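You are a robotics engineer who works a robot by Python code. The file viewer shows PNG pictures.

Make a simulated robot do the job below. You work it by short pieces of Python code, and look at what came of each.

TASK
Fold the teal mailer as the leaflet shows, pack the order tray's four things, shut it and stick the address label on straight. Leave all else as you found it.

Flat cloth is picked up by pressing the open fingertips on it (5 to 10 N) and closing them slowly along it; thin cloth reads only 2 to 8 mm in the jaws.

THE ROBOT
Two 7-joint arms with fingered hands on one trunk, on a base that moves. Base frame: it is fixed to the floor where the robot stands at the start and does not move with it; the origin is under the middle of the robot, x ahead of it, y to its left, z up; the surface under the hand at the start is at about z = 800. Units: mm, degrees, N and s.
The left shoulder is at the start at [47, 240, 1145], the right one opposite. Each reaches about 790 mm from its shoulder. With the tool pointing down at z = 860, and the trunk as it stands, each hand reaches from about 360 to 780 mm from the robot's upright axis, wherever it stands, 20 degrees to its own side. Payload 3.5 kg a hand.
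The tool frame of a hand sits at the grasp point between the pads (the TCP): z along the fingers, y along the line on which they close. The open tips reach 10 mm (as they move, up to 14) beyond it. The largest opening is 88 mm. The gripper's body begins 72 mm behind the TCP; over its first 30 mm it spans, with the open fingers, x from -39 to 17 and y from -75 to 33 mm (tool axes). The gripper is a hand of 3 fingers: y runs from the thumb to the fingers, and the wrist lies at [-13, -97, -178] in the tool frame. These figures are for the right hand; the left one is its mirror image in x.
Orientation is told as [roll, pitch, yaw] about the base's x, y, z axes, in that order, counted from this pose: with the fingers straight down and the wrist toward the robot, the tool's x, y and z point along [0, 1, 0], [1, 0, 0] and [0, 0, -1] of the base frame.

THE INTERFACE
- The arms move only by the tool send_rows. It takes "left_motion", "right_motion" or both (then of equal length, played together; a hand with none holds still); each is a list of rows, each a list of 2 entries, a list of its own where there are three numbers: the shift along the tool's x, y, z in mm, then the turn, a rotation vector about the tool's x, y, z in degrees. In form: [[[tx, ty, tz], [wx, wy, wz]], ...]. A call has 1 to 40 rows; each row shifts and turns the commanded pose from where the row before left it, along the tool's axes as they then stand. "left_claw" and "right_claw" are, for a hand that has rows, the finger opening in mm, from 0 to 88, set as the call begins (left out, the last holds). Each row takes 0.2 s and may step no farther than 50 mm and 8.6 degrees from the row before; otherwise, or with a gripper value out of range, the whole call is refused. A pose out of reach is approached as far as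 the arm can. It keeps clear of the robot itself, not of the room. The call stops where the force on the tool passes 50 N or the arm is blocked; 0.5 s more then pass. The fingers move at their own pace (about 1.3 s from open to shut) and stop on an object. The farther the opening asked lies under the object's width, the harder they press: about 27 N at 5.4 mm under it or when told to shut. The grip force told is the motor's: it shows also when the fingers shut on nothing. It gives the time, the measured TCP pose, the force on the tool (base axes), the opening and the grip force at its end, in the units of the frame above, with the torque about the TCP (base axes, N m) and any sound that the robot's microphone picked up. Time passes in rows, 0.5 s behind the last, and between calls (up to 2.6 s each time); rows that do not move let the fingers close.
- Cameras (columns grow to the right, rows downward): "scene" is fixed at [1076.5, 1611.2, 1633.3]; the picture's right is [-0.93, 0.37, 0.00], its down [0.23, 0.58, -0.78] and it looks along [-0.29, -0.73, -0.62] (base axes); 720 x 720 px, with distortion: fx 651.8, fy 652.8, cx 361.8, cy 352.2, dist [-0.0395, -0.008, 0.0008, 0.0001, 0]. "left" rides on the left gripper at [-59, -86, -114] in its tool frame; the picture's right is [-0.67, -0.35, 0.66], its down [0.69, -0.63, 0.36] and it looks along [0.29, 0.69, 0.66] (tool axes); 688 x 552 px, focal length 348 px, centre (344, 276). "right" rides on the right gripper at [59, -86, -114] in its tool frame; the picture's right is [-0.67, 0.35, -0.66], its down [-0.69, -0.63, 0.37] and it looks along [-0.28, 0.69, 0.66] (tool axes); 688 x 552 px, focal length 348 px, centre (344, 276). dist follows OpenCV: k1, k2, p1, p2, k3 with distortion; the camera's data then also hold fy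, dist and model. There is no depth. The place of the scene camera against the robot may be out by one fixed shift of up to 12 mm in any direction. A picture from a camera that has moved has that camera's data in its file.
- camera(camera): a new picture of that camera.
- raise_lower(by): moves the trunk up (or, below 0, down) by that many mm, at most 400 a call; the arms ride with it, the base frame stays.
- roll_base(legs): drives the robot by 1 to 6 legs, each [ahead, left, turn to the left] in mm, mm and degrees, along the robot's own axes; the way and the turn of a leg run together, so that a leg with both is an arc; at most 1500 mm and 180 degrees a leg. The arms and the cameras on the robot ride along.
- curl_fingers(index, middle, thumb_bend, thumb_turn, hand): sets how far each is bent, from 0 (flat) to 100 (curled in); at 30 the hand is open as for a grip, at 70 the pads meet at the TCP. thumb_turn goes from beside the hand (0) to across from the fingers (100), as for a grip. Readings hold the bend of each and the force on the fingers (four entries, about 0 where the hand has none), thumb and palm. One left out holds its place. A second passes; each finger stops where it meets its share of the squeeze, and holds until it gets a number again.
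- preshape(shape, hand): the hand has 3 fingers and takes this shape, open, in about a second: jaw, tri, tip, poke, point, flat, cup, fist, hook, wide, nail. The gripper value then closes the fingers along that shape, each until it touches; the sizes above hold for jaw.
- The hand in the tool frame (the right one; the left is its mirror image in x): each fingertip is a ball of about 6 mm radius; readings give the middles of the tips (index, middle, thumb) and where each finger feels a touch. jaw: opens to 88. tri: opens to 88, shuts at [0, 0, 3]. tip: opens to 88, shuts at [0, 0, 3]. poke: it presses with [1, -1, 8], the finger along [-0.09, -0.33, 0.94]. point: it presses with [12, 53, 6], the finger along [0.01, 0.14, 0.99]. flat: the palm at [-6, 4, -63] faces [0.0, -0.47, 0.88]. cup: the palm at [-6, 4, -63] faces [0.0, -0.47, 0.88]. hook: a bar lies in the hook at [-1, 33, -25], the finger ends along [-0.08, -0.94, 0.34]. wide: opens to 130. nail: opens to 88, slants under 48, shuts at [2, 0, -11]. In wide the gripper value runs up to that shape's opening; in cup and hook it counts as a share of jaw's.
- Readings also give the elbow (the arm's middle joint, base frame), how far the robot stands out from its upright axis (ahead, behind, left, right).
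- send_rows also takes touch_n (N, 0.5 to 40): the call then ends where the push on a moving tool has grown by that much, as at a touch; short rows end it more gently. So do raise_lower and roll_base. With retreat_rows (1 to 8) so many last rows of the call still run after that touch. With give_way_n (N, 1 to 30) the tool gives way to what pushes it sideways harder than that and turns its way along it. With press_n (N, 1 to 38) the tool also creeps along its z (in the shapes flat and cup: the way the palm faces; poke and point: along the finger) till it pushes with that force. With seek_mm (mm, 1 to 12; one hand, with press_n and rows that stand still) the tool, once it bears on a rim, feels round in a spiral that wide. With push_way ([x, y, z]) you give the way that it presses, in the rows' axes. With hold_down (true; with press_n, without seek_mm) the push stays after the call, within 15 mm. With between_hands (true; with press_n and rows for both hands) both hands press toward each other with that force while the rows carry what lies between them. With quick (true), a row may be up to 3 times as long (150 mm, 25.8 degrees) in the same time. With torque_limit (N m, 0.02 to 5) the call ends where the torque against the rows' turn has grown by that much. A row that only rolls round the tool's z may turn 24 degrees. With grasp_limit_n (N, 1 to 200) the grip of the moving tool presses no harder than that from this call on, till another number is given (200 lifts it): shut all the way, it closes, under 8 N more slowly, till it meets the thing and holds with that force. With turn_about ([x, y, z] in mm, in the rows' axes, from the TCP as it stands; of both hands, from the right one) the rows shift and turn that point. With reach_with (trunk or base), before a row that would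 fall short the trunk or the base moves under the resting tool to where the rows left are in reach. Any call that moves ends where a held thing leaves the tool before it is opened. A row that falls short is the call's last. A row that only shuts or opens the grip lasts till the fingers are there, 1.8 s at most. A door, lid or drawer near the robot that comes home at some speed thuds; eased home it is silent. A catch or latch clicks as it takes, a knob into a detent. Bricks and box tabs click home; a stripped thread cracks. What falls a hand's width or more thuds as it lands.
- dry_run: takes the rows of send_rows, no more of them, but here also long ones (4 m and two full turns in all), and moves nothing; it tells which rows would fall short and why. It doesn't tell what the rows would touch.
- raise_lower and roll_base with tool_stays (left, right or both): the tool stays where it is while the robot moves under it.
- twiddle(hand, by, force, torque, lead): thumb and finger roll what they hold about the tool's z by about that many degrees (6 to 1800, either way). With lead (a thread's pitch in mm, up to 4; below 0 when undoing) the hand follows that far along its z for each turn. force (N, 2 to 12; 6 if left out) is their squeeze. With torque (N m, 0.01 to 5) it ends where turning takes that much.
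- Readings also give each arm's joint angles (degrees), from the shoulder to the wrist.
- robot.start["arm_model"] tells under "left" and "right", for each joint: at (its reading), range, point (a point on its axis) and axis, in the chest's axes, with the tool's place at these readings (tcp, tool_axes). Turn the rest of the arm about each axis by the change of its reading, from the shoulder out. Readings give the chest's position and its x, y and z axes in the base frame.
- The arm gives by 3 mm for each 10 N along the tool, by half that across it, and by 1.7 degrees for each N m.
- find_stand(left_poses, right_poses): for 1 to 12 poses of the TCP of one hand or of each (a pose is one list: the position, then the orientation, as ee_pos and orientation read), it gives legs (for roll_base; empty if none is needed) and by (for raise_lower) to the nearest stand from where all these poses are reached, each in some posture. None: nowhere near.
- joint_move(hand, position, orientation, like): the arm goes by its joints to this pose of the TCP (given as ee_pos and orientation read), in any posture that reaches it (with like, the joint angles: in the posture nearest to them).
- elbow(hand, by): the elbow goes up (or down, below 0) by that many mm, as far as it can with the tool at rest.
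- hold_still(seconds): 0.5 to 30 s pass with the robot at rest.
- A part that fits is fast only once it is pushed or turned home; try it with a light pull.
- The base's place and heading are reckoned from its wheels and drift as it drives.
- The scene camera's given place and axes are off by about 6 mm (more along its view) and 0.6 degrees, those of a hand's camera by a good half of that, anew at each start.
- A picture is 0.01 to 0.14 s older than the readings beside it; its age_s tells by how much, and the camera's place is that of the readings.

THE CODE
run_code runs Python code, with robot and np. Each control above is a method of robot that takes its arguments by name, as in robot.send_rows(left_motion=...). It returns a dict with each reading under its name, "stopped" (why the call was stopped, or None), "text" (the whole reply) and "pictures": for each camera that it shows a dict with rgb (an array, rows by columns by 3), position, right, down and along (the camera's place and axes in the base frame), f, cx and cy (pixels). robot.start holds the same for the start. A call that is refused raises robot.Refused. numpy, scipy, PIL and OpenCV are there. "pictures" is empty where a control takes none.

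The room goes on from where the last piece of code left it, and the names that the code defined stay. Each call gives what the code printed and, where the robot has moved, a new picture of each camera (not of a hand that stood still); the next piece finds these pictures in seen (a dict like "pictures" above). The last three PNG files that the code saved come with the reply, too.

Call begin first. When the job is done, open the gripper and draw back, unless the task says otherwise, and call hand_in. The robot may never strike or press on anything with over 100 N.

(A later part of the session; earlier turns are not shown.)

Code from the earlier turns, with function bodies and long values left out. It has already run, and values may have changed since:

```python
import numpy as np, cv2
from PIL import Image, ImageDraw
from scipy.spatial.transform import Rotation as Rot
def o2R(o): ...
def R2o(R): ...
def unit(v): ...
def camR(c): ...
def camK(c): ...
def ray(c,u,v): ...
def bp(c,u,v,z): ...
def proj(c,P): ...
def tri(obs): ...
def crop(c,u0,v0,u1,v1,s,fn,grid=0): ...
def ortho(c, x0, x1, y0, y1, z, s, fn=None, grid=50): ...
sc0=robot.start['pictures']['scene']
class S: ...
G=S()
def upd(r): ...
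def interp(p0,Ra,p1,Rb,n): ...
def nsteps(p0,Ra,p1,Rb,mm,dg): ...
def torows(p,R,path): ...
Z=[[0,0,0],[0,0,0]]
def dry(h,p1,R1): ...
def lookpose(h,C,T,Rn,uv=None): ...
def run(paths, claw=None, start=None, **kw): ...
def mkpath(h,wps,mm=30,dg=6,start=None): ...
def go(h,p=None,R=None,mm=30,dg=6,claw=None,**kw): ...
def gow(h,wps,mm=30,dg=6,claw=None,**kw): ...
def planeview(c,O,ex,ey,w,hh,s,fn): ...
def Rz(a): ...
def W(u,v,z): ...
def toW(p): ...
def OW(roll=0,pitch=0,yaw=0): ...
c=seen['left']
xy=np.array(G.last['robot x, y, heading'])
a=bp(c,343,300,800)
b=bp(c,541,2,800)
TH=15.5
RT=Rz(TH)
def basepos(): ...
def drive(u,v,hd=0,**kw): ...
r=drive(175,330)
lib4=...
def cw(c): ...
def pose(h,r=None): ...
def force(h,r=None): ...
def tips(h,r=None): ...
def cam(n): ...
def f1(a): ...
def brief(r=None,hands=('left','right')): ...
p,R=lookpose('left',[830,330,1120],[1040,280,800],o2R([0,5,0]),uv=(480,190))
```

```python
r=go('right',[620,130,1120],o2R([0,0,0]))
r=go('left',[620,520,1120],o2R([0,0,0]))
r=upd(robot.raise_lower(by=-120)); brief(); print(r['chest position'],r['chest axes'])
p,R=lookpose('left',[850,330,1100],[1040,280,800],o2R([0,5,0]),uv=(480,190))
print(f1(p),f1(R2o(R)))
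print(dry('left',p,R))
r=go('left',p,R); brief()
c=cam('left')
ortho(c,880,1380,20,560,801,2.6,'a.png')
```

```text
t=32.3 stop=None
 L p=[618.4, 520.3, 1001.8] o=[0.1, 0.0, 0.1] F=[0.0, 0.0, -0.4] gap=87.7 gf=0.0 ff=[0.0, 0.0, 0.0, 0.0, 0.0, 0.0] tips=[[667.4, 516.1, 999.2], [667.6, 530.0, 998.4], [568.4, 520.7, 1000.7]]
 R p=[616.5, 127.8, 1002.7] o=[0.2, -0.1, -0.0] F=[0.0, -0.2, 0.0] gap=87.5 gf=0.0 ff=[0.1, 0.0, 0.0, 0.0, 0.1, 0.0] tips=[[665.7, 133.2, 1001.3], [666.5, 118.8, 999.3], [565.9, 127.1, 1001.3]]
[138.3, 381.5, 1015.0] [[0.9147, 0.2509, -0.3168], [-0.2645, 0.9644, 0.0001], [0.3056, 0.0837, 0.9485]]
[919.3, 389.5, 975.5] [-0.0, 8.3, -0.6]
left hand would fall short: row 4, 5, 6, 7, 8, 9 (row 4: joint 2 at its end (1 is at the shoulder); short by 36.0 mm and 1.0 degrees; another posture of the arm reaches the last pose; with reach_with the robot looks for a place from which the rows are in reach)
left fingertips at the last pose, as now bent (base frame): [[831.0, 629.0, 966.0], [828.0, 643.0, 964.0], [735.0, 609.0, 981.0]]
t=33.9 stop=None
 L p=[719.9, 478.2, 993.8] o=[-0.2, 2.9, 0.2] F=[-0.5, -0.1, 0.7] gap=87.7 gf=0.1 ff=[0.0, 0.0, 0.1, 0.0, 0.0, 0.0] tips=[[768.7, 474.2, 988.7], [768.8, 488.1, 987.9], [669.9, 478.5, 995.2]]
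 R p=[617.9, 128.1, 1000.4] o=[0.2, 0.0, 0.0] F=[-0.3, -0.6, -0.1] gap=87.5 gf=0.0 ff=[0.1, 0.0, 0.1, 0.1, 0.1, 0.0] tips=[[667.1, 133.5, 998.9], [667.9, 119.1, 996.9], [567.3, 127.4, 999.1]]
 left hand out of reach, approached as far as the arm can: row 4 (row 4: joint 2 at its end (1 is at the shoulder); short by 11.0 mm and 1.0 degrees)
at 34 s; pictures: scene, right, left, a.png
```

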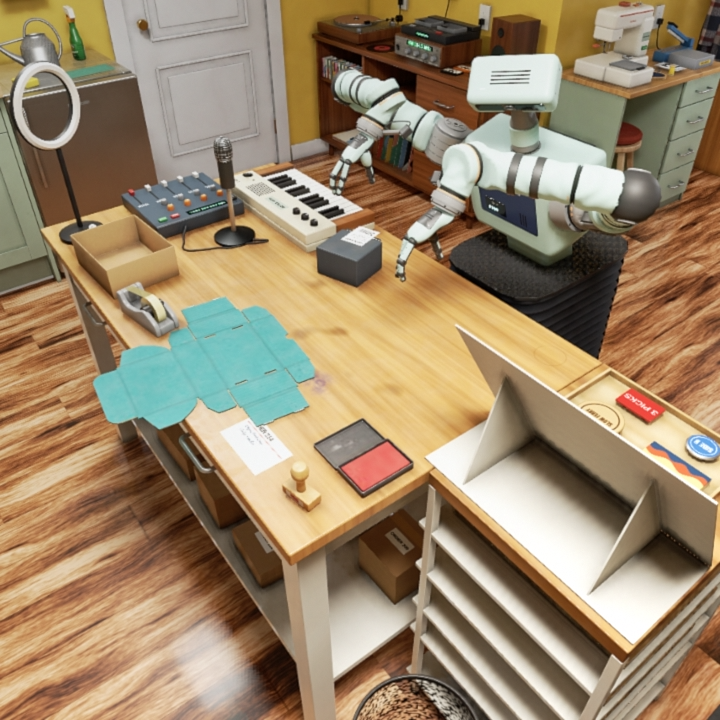

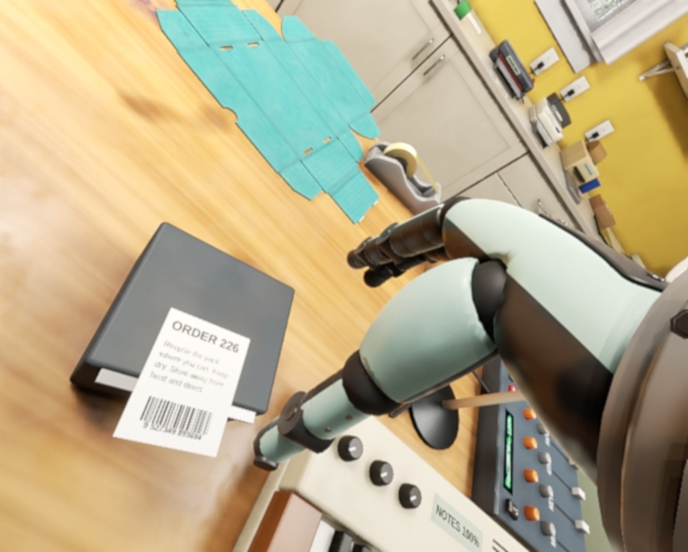

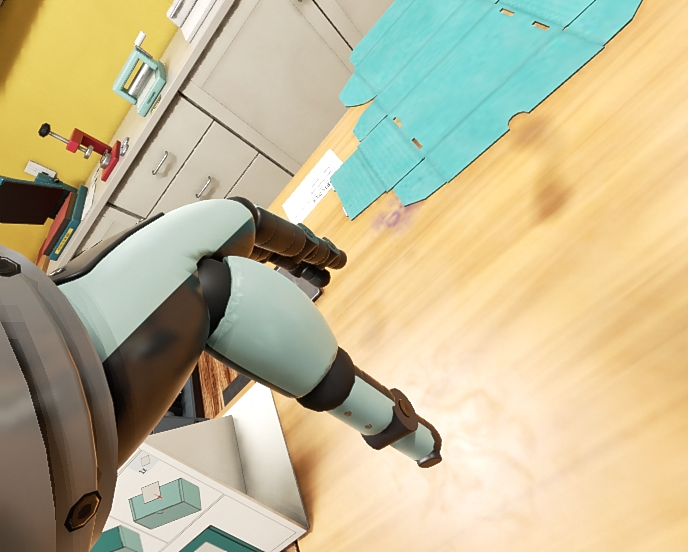

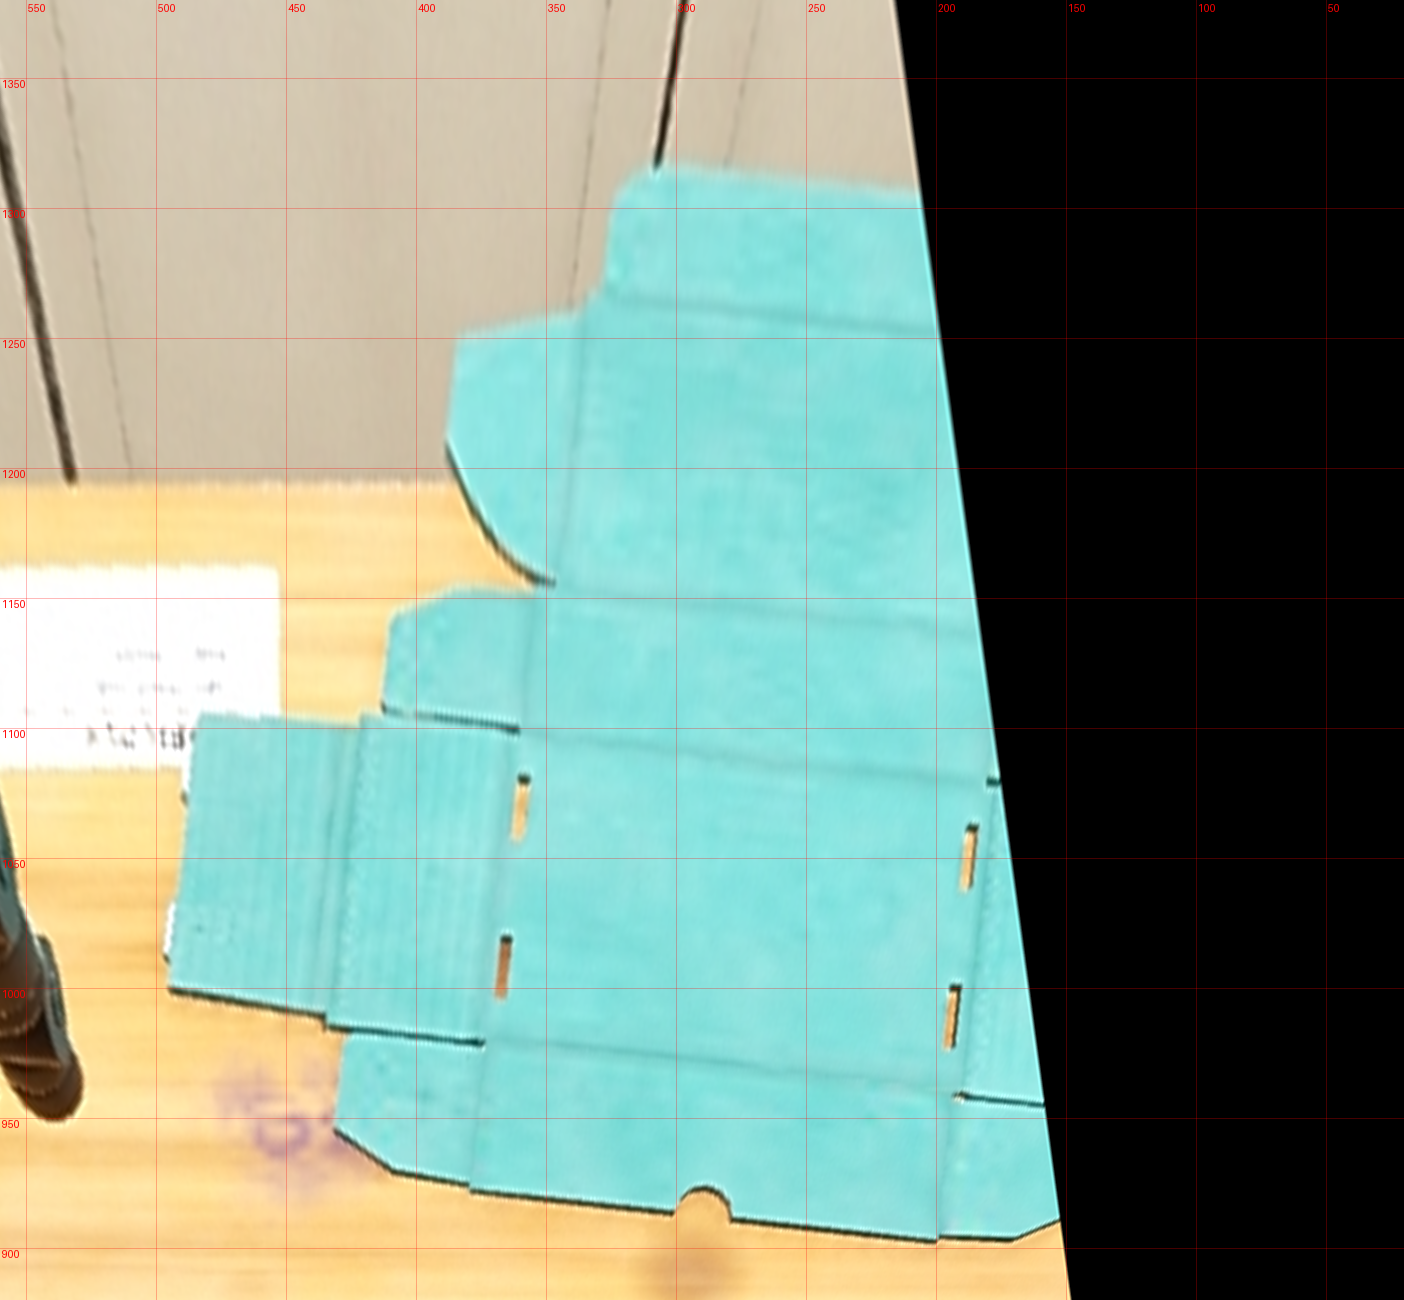

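```python
lib5 = r'''
from scipy.optimize import least_squares
AM=robot.start['arm_model']
def rod(a,t):
    K=np.array([[0,-a[2],a[1]],[a[2],0,-a[0]],[-a[1],a[0],0]]); return np.eye(3)+np.sin(t)*K+(1-np.cos(t))*K@K
AMn={h:dict(at=np.array(m['at']),rg=np.array(m['range']),pt=np.array(m['point']),ax=np.array([unit(a) for a in m['axis']]),tcp=np.array(m['tcp']),R=(lambda u:u[0]@u[2])(np.linalg.svd(np.array(m['tool_axes']).T))) for h,m in AM.items()}
def chest(r=None):
    r=r or G.last
    return RT.T@np.array(r['chest position'],float), RT.T@np.array(r['chest axes'],float).T
def fk(h,q,ch=None,full=False):
    m=AMn[h]; cp,cR=ch or chest()
    R=cR.copy(); t=cp.copy(); pts=[]; axs=[]
    for i in range(7):
        pts.append(R@m['pt'][i]+t); axs.append(R@m['ax'][i])
        Q=rod(m['ax'][i],np.radians(q[i]-m['at'][i]))
        t=t+R@(m['pt'][i]-Q@m['pt'][i]); R=R@Q
    p=R@m['tcp']+t; RR=R@m['R']
    return (p,RR,np.array(pts),np.array(axs)) if full else (p,RR)
def qnow(h): return np.array(G.last[h+'_joint angles'],float)
def ik(h,p,R,q0,ch=None,it=60,null=0.0):
    m=AMn[h]; q=np.array(q0,float); lo,hi=m['rg'][:,0]+2,m['rg'][:,1]-2; mid=(lo+hi)/2; half=(hi-lo)/2
    ch=ch or chest()
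    for k in range(it):
        pp,RR,pts,axs=fk(h,q,ch,True)
        e=np.r_[(p-pp)/200,Rot.from_matrix(R@RR.T).as_rotvec()]
        if np.linalg.norm(e)<1e-3 and (null==0 or k>it-5): break
        J=np.vstack([np.cross(axs,pp-pts).T/200,axs.T])
        free=np.ones(7)
        for _ in range(2):
            Jf=J*free; Ji=Jf.T@np.linalg.inv(Jf@Jf.T+2e-3*np.eye(6))
            dq=Ji@e
            if null and k<it-10:
                g=-((q-mid)/half)**5*null; dq+=(np.eye(7)-Ji@Jf)@(g*free)
            bl=((q<=lo)&(dq<0))|((q>=hi)&(dq>0))
            if not bl.any(): break
            free[bl]=0
        dq=np.degrees(dq); s=np.abs(dq).max()
        if s>20: dq*=20/s
        q=np.clip(q+dq,lo,hi)
    pp,RR=fk(h,q,ch)
    return q,np.linalg.norm(pp-p),np.degrees(np.linalg.norm(Rot.from_matrix(R@RR.T).as_rotvec()))
def margin(h,q):
    rg=AMn[h]['rg']; return np.minimum(q-rg[:,0],rg[:,1]-q).min()
def allik(h,p,R,ch=None,n=30,seed=0):
    rs=np.random.RandomState(seed); rg=AMn[h]['rg']; out=[]
    for i in range(n):
        q,a,b=ik(h,np.array(p,float),R,rg[:,0]+(rg[:,1]-rg[:,0])*(.1+.8*rs.rand(7)),ch,it=70,null=0.3)
        if a<2 and b<1 and not any(np.abs(q-o).max()<25 for o in out): out.append(q)
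    return sorted(out,key=lambda q:-margin(h,q))
'''
open('lib5.py','w').write(lib5); exec(lib5)
for h in ('left','right'):
    p,R=fk(h,qnow(h)); print(h,qnow(h),f1(p-pose(h)[0]),f1(R2o(R)))
for P,o in [([700,450,850],[0,0,0]),([900,380,960],[0,0,0]),([750,450,830],[0,0,-90]),([750,480,830],[0,-45,-90])]:
    print(P,o)
    for q in allik('left',P,o2R(o)):
        print('  ',np.round(q),round(margin('left',q)),np.round(fk('left',q,full=True)[2][3]))
```

```text
left [-45.6 146.4  88.3 103.2 114.6 -88.8  92. ] [-2.5, -21.5, 1.4] [1.0, 2.7, 0.1]
right [ 115.5   90.6  -60.3  136.6 -124.8  105.7 -138.4] [-3.6, -21.7, -3.2] [1.2, -0.2, -0.2]
[700, 450, 850] [0, 0, 0]
   [ 95.  68. -69. 127.  86. -98. 114.] 17 [ 527.  739. 1043.]
   [ 121.   69. -101.  127. -142.   77. -107.] 17 [ 521.  718. 1131.]
   [ 57. -21.  15. 125.  86. 152. 102.] 2 [448. 410. 792.]
   [  57.  -21.   15.  125.   34. -152.   49.] 2 [448. 410. 792.]
[900, 380, 960] [0, 0, 0]
   [108.  35. -55.  59.  87. -98.  75.] 57 [ 597.  575. 1055.]
   [  97.   19.  -16.   59.   61. -117.   68.] 42 [598. 524. 986.]
   [  97.    3.   14.   59.   30. -119.   53.] 26 [583. 458. 965.]
   [ 128.   40. -101.   60. -107.   71. -148.] 24 [ 576.  569. 1144.]
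   [ 102.   -8.   38.   59.    5. -113.   37.] 15 [566. 411. 976.]
   [105. -12.  48.  59. 105. 109. 142.] 11 [559. 394. 986.]
   [117. -17.  76.  60. -32. -95.  17.] 6 [ 541.  361. 1024.]
[750, 450, 830] [0, 0, -90]
   [ 99.  65. -80.  87. -71.  67. 104.] 57 [ 539.  723. 1049.]
   [ 73.  50. -34.  86. 127. -99. -16.] 37 [537. 706. 929.]
   [129. -12. 128.  87.  60. 131.  -2.] 11 [ 544.  370. 1067.]
   [ 129.  -12.  128.   87.  -24. -132.  -86.] 11 [ 544.  369. 1064.]
   [ 137.   51. -145.   86. -155.  -51.  -87.] 2 [ 546.  631. 1177.]
[750, 480, 830] [0, -45, -90]
   [ 55.  50. -21.  74. -70.  89.  73.] 70 [482. 734. 869.]
   [ 79.  68. -75.  75. -20.  76.  51.] 69 [506. 760. 984.]
   [  98.   68. -108.   75. -133.  -79. -100.] 31 [ 527.  740. 1037.]
   [  52.   28.   10.   74.  143. -115.  -31.] 21 [487. 657. 808.]
   [  76.   67.  -70.   75. -161.  -76.  -84.] 3 [503. 762. 974.]
at 34 s; pictures: none, as the robot has not moved
```

```python
def chest0(r):
    return RT.T@np.array(r['chest position'],float), RT.T@np.array(r['chest axes'],float).T
def resid(x,rs):
    out=[]
    for r in rs:
        cp,cR=chest0(r); ch=(cp+cR@x[:3],cR@Rot.from_rotvec(x[3:]).as_matrix())
        for h in ('left','right'):
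            p,R=fk(h,np.array(r[h+'_joint angles']),ch); p0,R0_=pose(h,r)
            out+=list(p-p0)+list(200*Rot.from_matrix(R@R0_.T).as_rotvec())
    return out
sol=least_squares(resid,np.zeros(6),args=([robot.start,G.last],)); CX=sol.x; print(CX,np.round(sol.fun,1))
def chest(r=None):
    cp,cR=chest0(r or G.last); return (cp+cR@CX[:3],cR@Rot.from_rotvec(CX[3:]).as_matrix())
def jmove(h,p,R,like=None):
    a=dict(hand=h,position=[float(x) for x in RT@np.array(p,float)],orientation=[float(x) for x in R2o(RT@R)])
    if like is not None: a['like']=[float(x) for x in like]
    return upd(robot.joint_move(**a))
for h,P in (('left',[780,480,1000]),('right',[780,180,1000])):
    for q in allik(h,P,o2R([0,0,0]),n=20):
        print(h,np.round(q),round(margin(h,q)),np.round(fk(h,q,full=True)[2][3]))
```

```text
[ 2.39479502e+00  2.07519062e+01  2.10319783e+00 -1.59393716e-02
  2.53751306e-03 -1.95333295e-03] [-0.3 -0.3 -0.5  0.4 -0.1 -0.4  0.1 -0.   0.5  0.6 -0.1 -0.2  0.   0.4
 -0.6  0.9 -0.   0.1  0.1 -0.   0.6  0.3 -0.2 -0.1]
left [ 115.   66.  -69.  101.  107. -100.   93.] 43 [ 534.  731. 1117.]
left [ 134.   68.  -95.  101. -118.   82. -139.] 33 [ 510.  722. 1175.]
left [102. -21.  48. 101.  73. 144.  94.] 2 [534. 381. 959.]
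left [ 102.  -21.   48.  101.    7. -144.   28.] 2 [534. 381. 959.]
right [ 116.   66.  -69.  101.  107. -100.   93.] 43 [ 534.  -70. 1115.]
right [ 134.   67.  -95.  101. -118.   82. -139.] 33 [ 509.  -61. 1174.]
right [102. -21.  48. 100.  73. 144.  95.] 2 [533. 279. 959.]
right [ 102.  -21.   48.  100.    7. -144.   28.] 2 [533. 279. 960.]
at 34 s; pictures: none, as the robot has not moved
```

```python
r=go('left',[660,490,1060],o2R([0,0,0])); brief(hands=['left'])
try:
    r=jmove('left',[720,470,1060],o2R([0,0,0]),like=[115,66,-69,115,107,-100,93]); brief(); print(qnow('left'),r['left_elbow'])
except robot.Refused as e: print('refused',e)
```

```text
t=35.2 stop=None
 L p=[660.4, 490.0, 1059.2] o=[-0.0, -0.3, -0.3] F=[0.2, 0.1, -0.4] gap=87.7 gf=0.0 ff=[0.0, 0.1, 0.1, 0.0, 0.0, 0.0] tips=[[709.4, 485.6, 1056.9], [709.6, 499.5, 1056.1], [610.4, 490.8, 1057.8]]
t=39.4 stop=None
 L p=[720.9, 470.4, 1061.0] o=[-0.1, 0.2, -0.2] F=[-0.3, 0.1, 0.5] gap=87.7 gf=0.0 ff=[0.0, 0.1, 0.1, 0.0, 0.1, 0.0] tips=[[769.9, 466.0, 1058.2], [770.1, 479.9, 1057.4], [670.9, 471.0, 1060.1]]
 R p=[618.7, 128.8, 999.7] o=[0.2, 0.0, 0.0] F=[0.2, -0.3, -0.1] gap=87.5 gf=0.0 ff=[0.0, 0.0, 0.0, 0.1, 0.0, 0.0] tips=[[667.9, 134.2, 998.2], [668.7, 119.8, 996.2], [568.1, 128.1, 998.4]]
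[ 126.9   69.7  -69.4  107.3  121.2 -109.6  102. ] [291.9, 844.8, 1160.3]
at 39 s; pictures: scene, left
```

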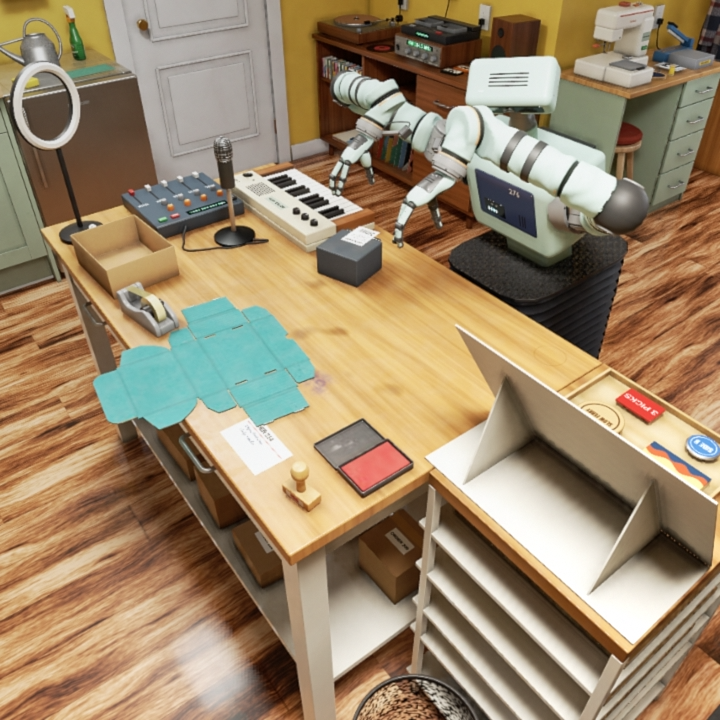

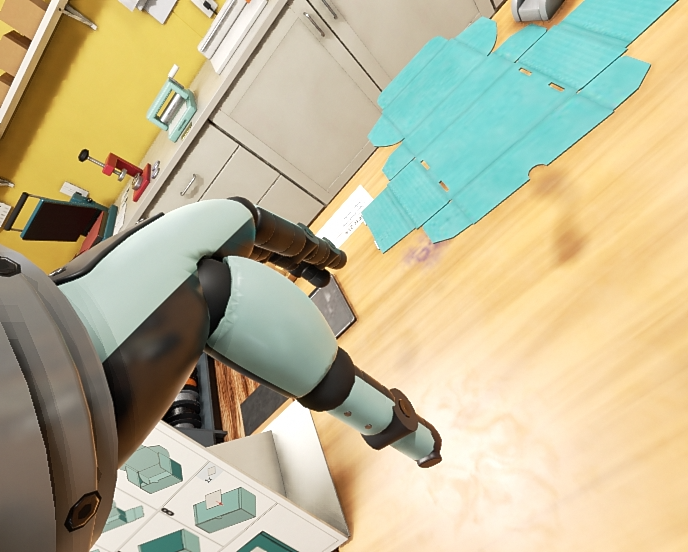

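```python
BV=[]
for C,T,Rn,uv in [([880,330,1110],[1030,280,800],o2R([0,8,0]),(470,200)),([900,400,990],[1030,400,800],o2R([0,5,0]),(480,200)),([890,230,1000],[1000,190,800],o2R([0,5,-10]),(480,200))]:
    p,R=lookpose('left',C,T,Rn,uv=uv)
    q,a,b=ik('left',p,R,qnow('left')); print(f1(p),f1(R2o(R)),np.round(q),a)
    r=go('left',p,R); brief(hands=['left'])
    BV.append(cam('left'))
ortho(BV[0],880,1380,20,560,801,2.6,'a.png')
Image.fromarray(BV[1]['rgb']).resize((1376,1104),Image.LANCZOS).save('b.png')
```

```text
[936.1, 384.1, 976.7] [-2.0, 14.8, -2.3] [ 117.   23.  -54.   27.   97. -102.   58.] 30.976426636145376
t=41.8 stop=None
 L p=[907.7, 394.0, 987.7] o=[-1.4, 12.6, -1.7] F=[0.3, -0.2, 0.7] gap=87.7 gf=0.0 ff=[0.1, 0.0, 0.0, 0.0, 0.0, 0.0] tips=[[954.8, 388.3, 974.6], [955.2, 402.2, 973.4], [858.7, 395.9, 997.5]]
 left hand out of reach, approached as far as the arm can: row 8 (row 8: the arm is stretched; short by 9.0 mm and 1.0 degrees)
[970.7, 476.4, 875.9] [5.6, 5.1, 4.3] [113.  17. -76.   5. 100. -75.  38.] 6.163929648848224
t=43.2 stop=None
 L p=[955.3, 459.3, 899.6] o=[4.3, 6.5, 2.7] F=[-0.6, 0.1, -0.7] gap=87.7 gf=0.1 ff=[0.1, 0.0, 0.0, 0.0, 0.1, 0.1] tips=[[1003.8, 457.6, 891.2], [1003.4, 471.5, 891.4], [905.5, 457.5, 904.2]]
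 left hand out of reach, approached as far as the arm can: row 5 (row 5: the arm is stretched; short by 8.0 mm and 0.0 degrees)
[965.5, 282.1, 875.8] [1.7, 9.6, -9.3] [112.  12. -69.  24.  92. -80.  51.] 66.23983283529337
t=43.9 stop=None
 L p=[953.1, 456.3, 898.3] o=[4.3, 6.5, 2.7] F=[-0.5, 0.4, 0.0] gap=87.7 gf=0.1 ff=[0.1, 0.0, 0.0, 0.1, 0.1, 0.0] tips=[[1001.6, 454.6, 889.9], [1001.2, 468.5, 890.1], [903.3, 454.5, 902.9]]
 left hand out of reach, approached as far as the arm can: row 1 (row 1: the arm is stretched; short by 26.0 mm and 2.0 degrees)
at 44 s; pictures: scene, left, a.png, b.png
```

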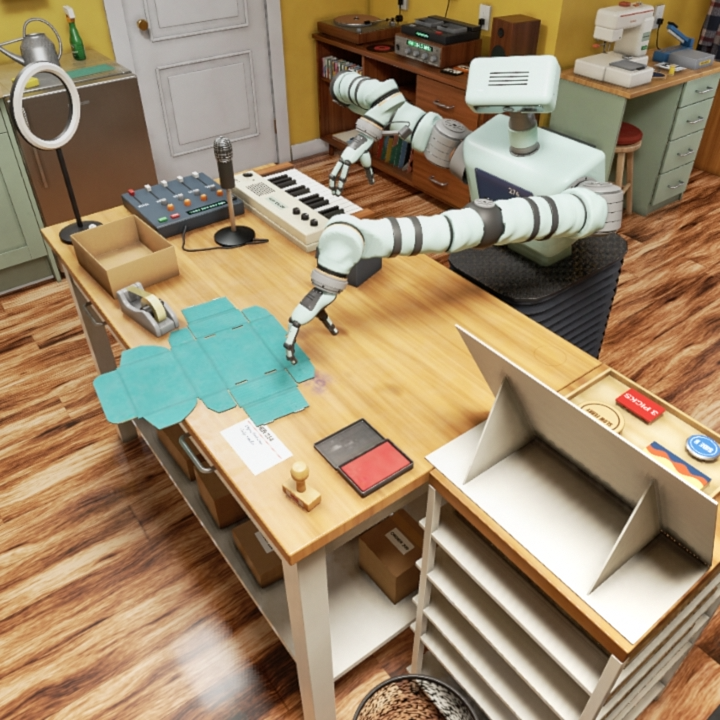

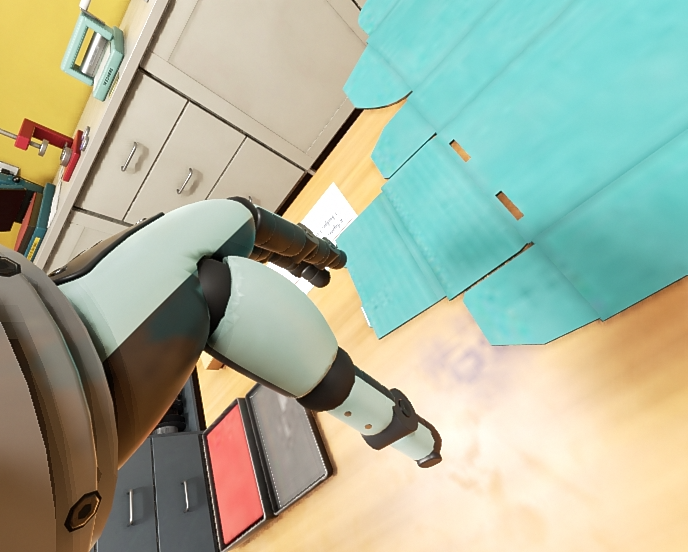

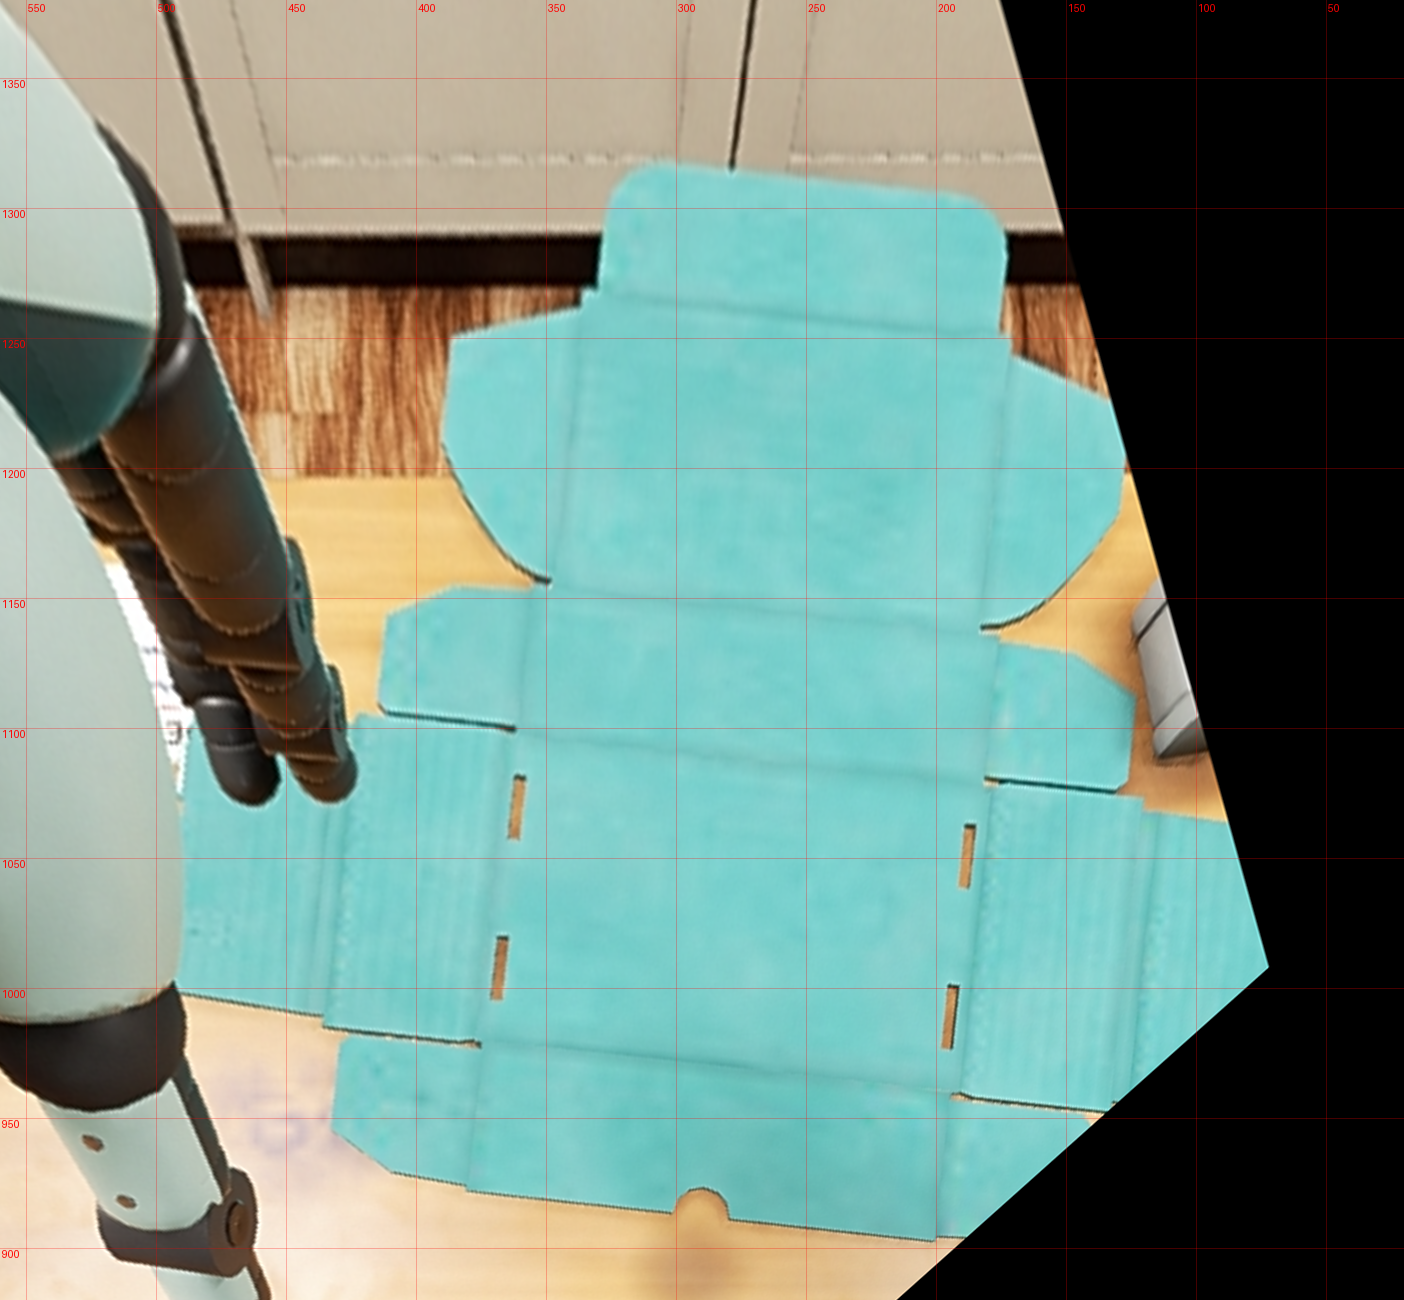

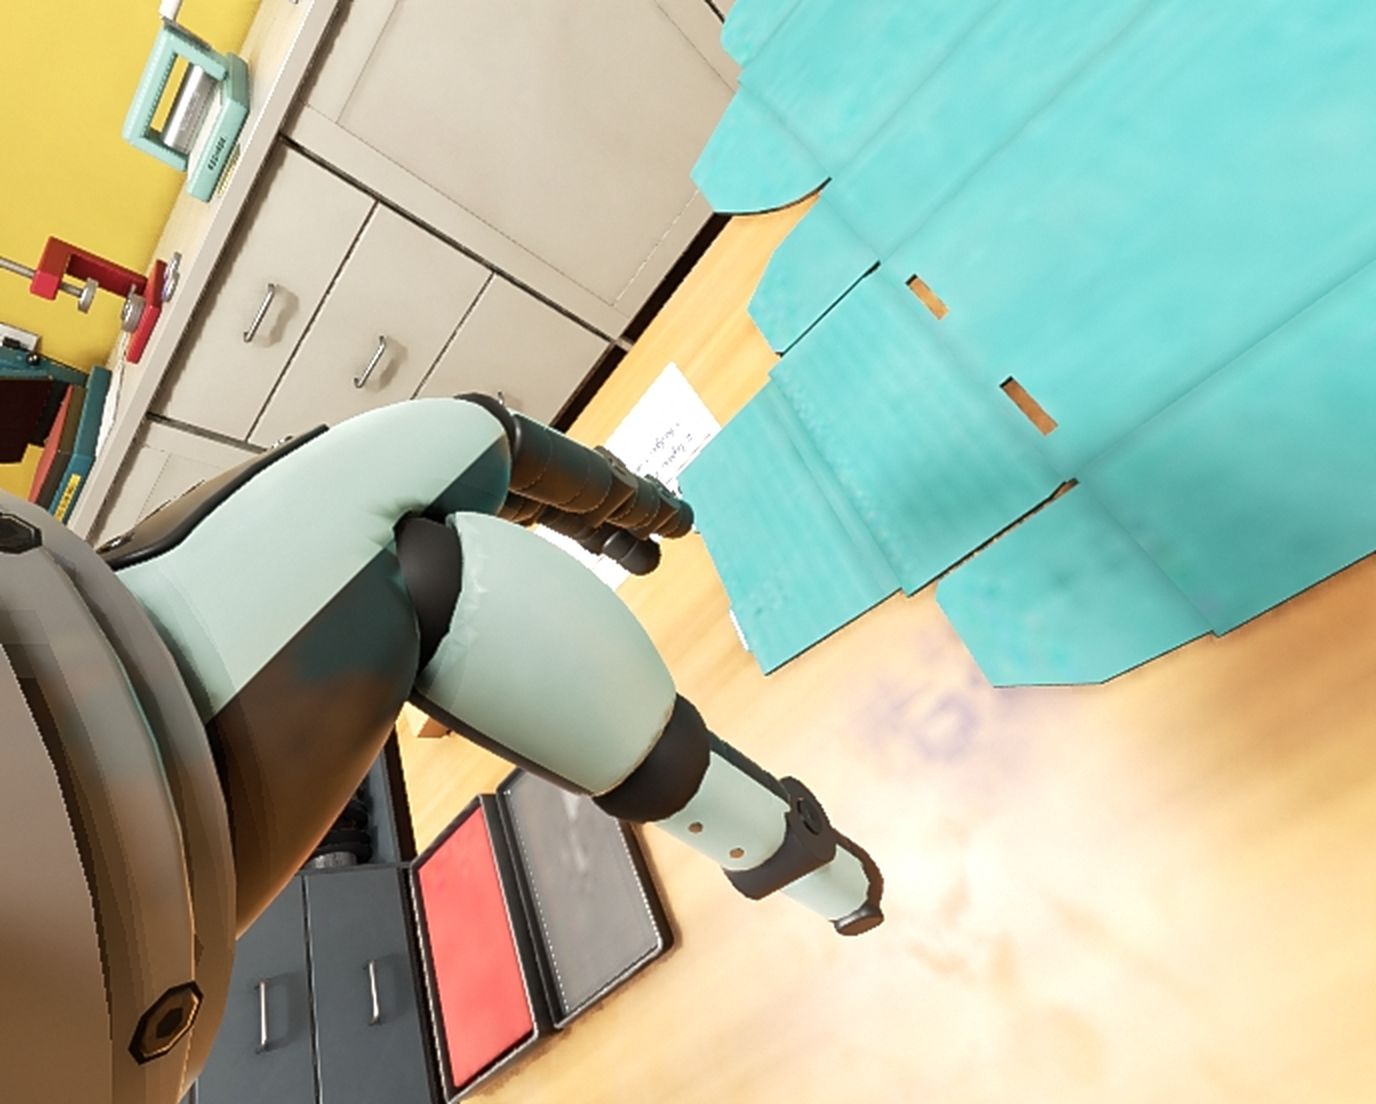

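```python
r=gow('left',[([850,470,960],o2R([0,0,0])),([780,500,980],o2R([0,0,-20]))])
r=go('right',[720,230,980],o2R([0,0,0]))
p,R=lookpose('left',[720,490,1020],[705,230,1020],o2R([0,-35,-80]),uv=(490,200))
q,a,b=ik('left',p,R,qnow('left')); print(f1(p),f1(R2o(R)),np.round(q),a); print(dry('left',p,R))
for q in allik('left',p,R,n=15): print(np.round(q),round(margin('left',q)),np.round(fk('left',q,full=True)[2][3]))
```

```text
[790.6, 352.8, 1012.4] [-4.7, -50.9, -82.0] [ 80.  44. -29.  79. 149. -63. -36.] 0.01131784458262253
every row is in reach
left fingertips at the last pose, as now bent (base frame): [[674.0, 519.0, 1050.0], [688.0, 523.0, 1049.0], [654.0, 579.0, 974.0]]
[ 85.  51. -43.  79. -48.  56. 103.] 65 [564. 712. 972.]
[104.  60. -78.  80.  -6.  51.  78.] 64 [ 559.  723. 1056.]
[ 76.  36. -17.  78. -82.  72. 113.] 59 [567. 667. 908.]
[ 75.  17.   9.  78. 121. -98. -12.] 40 [567. 585. 870.]
[ 122.   60. -109.   80. -127.  -58.  -92.] 37 [ 555.  701. 1120.]
[ 96. -13.  64.  79. 150. 160.  52.] 4 [558. 429. 932.]
[ 141.   -1.  145.   79.   26. -158.  -42.] 2 [ 548.  423. 1134.]
at 48 s; pictures: scene, right, left
```

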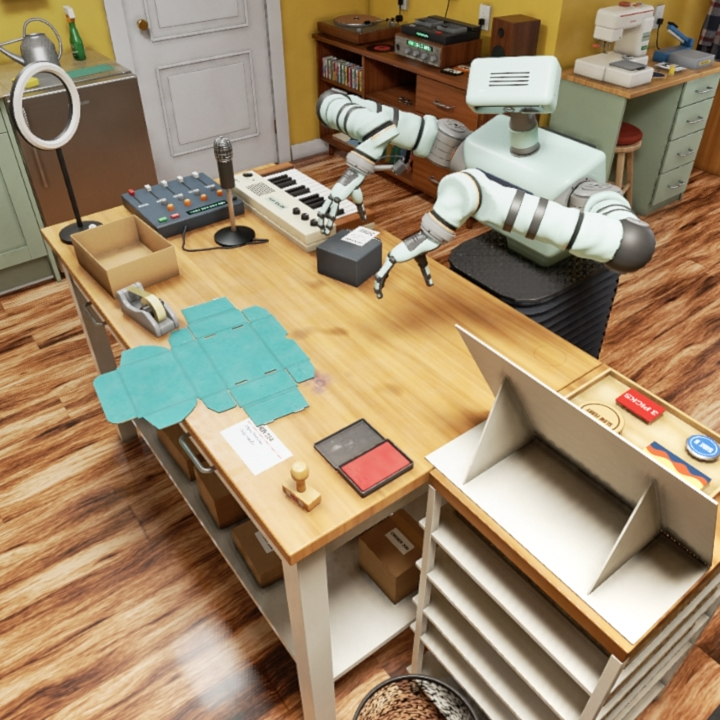

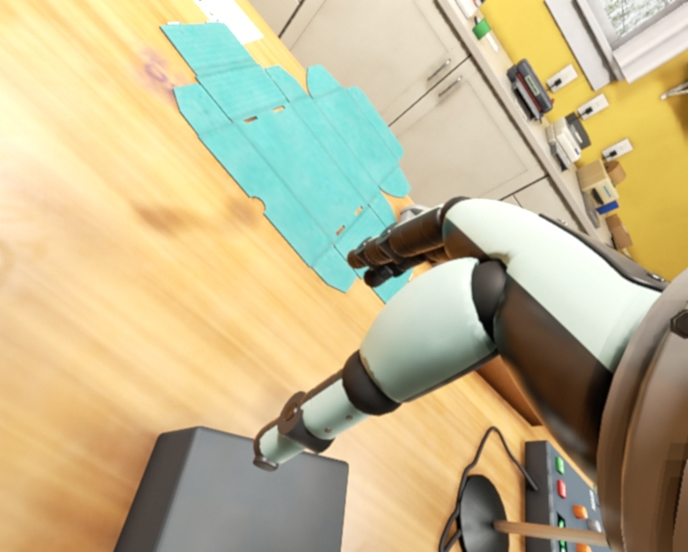

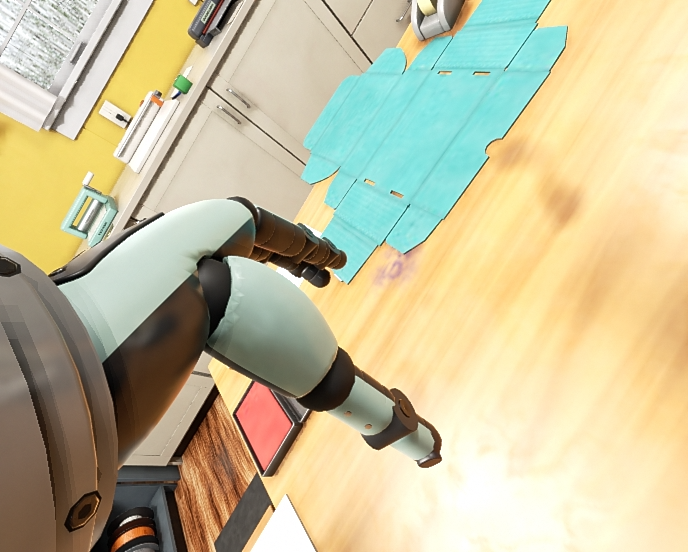

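```python
r=go('left',p,R); brief()
def handview(tag):
    c=cam('left'); p,R=pose('right')
    im=planeview(c,p+R@np.array([0,-90,-120]),R[:,1],R[:,2],200,140,3,None)
    I=Image.fromarray(im); D=ImageDraw.Draw(I,'RGBA')
    for y in range(-80,101,20): D.line([((y+90)*3,0),((y+90)*3,420)],fill=(255,0,0,50)); D.text(((y+90)*3,0),str(y),fill='red')
    for z in range(-100,21,20): D.line([(0,(z+120)*3),(600,(z+120)*3)],fill=(255,0,0,50)); D.text((0,(z+120)*3),str(z),fill='red')
    for t in G.last['right_fingertips']:
        x,y=(t[1]+90)*3,(t[2]+120)*3; D.ellipse([x-18,y-18,x+18,y+18],outline='blue')
    D.text((30,20),tag,fill='blue'); print(tag,G.last['right_fingertips'],G.last['right_bend'],G.last['right_finger_gap'])
    return np.array(I)
def claw(h,v,n=8,**kw): return upd(robot.send_rows(**{h+'_motion':[Z]*n,h+'_claw':v},**kw))
def shape(h,s): return upd(robot.preshape(shape=s,hand=h))
ims=[handview('jaw88')]
claw('right',0); ims.append(handview('jaw0'))
shape('right','nail'); ims.append(handview('nail88'))
for g in (48,30,10): claw('right',g); ims.append(handview('nail%d'%g))
Image.fromarray(np.vstack([np.hstack(ims[:3]),np.hstack(ims[3:])])).save('a.png')
ims=[]
for s_ in ('poke','point','flat','hook','wide','tri'):
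    shape('right',s_); ims.append(handview(s_))
Image.fromarray(np.vstack([np.hstack(ims[:3]),np.hstack(ims[3:])])).save('b.png')
```

```text
t=51.6 stop=None
 L p=[788.9, 350.4, 1013.1] o=[-4.8, -51.1, -81.6] F=[-0.3, -0.7, 0.0] gap=87.7 gf=0.1 ff=[0.1, 0.0, 0.1, 0.0, 0.0, 0.1] tips=[[789.3, 317.6, 1049.8], [803.2, 318.0, 1048.8], [784.9, 380.7, 973.5]]
 R p=[718.9, 231.4, 978.7] o=[0.1, 0.1, -0.0] F=[0.1, 1.0, -0.5] gap=87.5 gf=0.1 ff=[0.1, 0.0, 0.1, 0.1, 0.0, 0.0] tips=[[768.1, 236.8, 977.1], [768.9, 222.4, 975.1], [668.3, 230.7, 977.5]]
jaw88 [[5.4, 49.2, 1.5], [-9.0, 50.0, 3.5], [-0.7, -50.6, 1.3]] [30.0, 30.0, 30.0, 97.0] 87.5
jaw0 [[5.0, -3.5, 1.1], [-8.7, 0.9, 1.9], [-0.6, 1.9, 0.1]] [73.0, 72.0, 76.0, 100.0] 0.0
nail88 [[1.2, 46.3, 3.6], [-7.9, -3.6, -37.8], [-1.3, -46.1, 2.2]] [34.0, 92.0, 33.0, 98.0] 78.3
nail48 [[0.4, 29.9, -9.8], [-8.0, -3.5, -38.8], [0.1, -31.0, -10.7]] [55.0, 93.0, 38.0, 100.0] 48.7
nail30 [[0.6, 20.7, -10.8], [-8.1, -2.9, -40.3], [1.6, -21.8, -11.8]] [66.0, 93.0, 48.0, 100.0] 29.9
nail10 [[2.7, 11.3, -10.6], [-8.1, -2.9, -40.3], [2.3, -12.3, -12.5]] [73.0, 93.0, 50.0, 100.0] 9.7
poke [[0.8, 3.9, 3.4], [-7.3, -3.1, -35.5], [10.2, 2.1, -31.8]] [68.0, 91.0, 100.0, 93.0] 0.0
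point [[10.9, 53.1, -0.5], [-8.7, -6.7, -43.2], [15.6, 28.0, -23.3]] [28.0, 96.0, 100.0, 61.0] 0.0
flat [[10.5, 80.3, -19.7], [-9.1, 81.9, -9.2], [34.9, 46.2, -38.8]] [0.0, 7.0, 34.0, 26.0] 0.0
hook [[6.3, 28.8, -12.4], [-9.2, 32.7, -8.4], [38.2, 41.9, -35.4]] [58.0, 51.0, 73.0, 13.0] 39.9
wide [[6.2, 70.5, -12.8], [-9.3, 70.3, -10.0], [5.9, -66.3, -9.4]] [14.0, 16.0, 0.0, 79.0] 108.6
tri [[6.6, 47.9, 3.3], [-5.9, 50.9, 3.0], [2.8, -51.2, 1.2]] [31.0, 30.0, 35.0, 100.0] 81.8
at 72 s; pictures: scene, right, left, a.png, b.png
```

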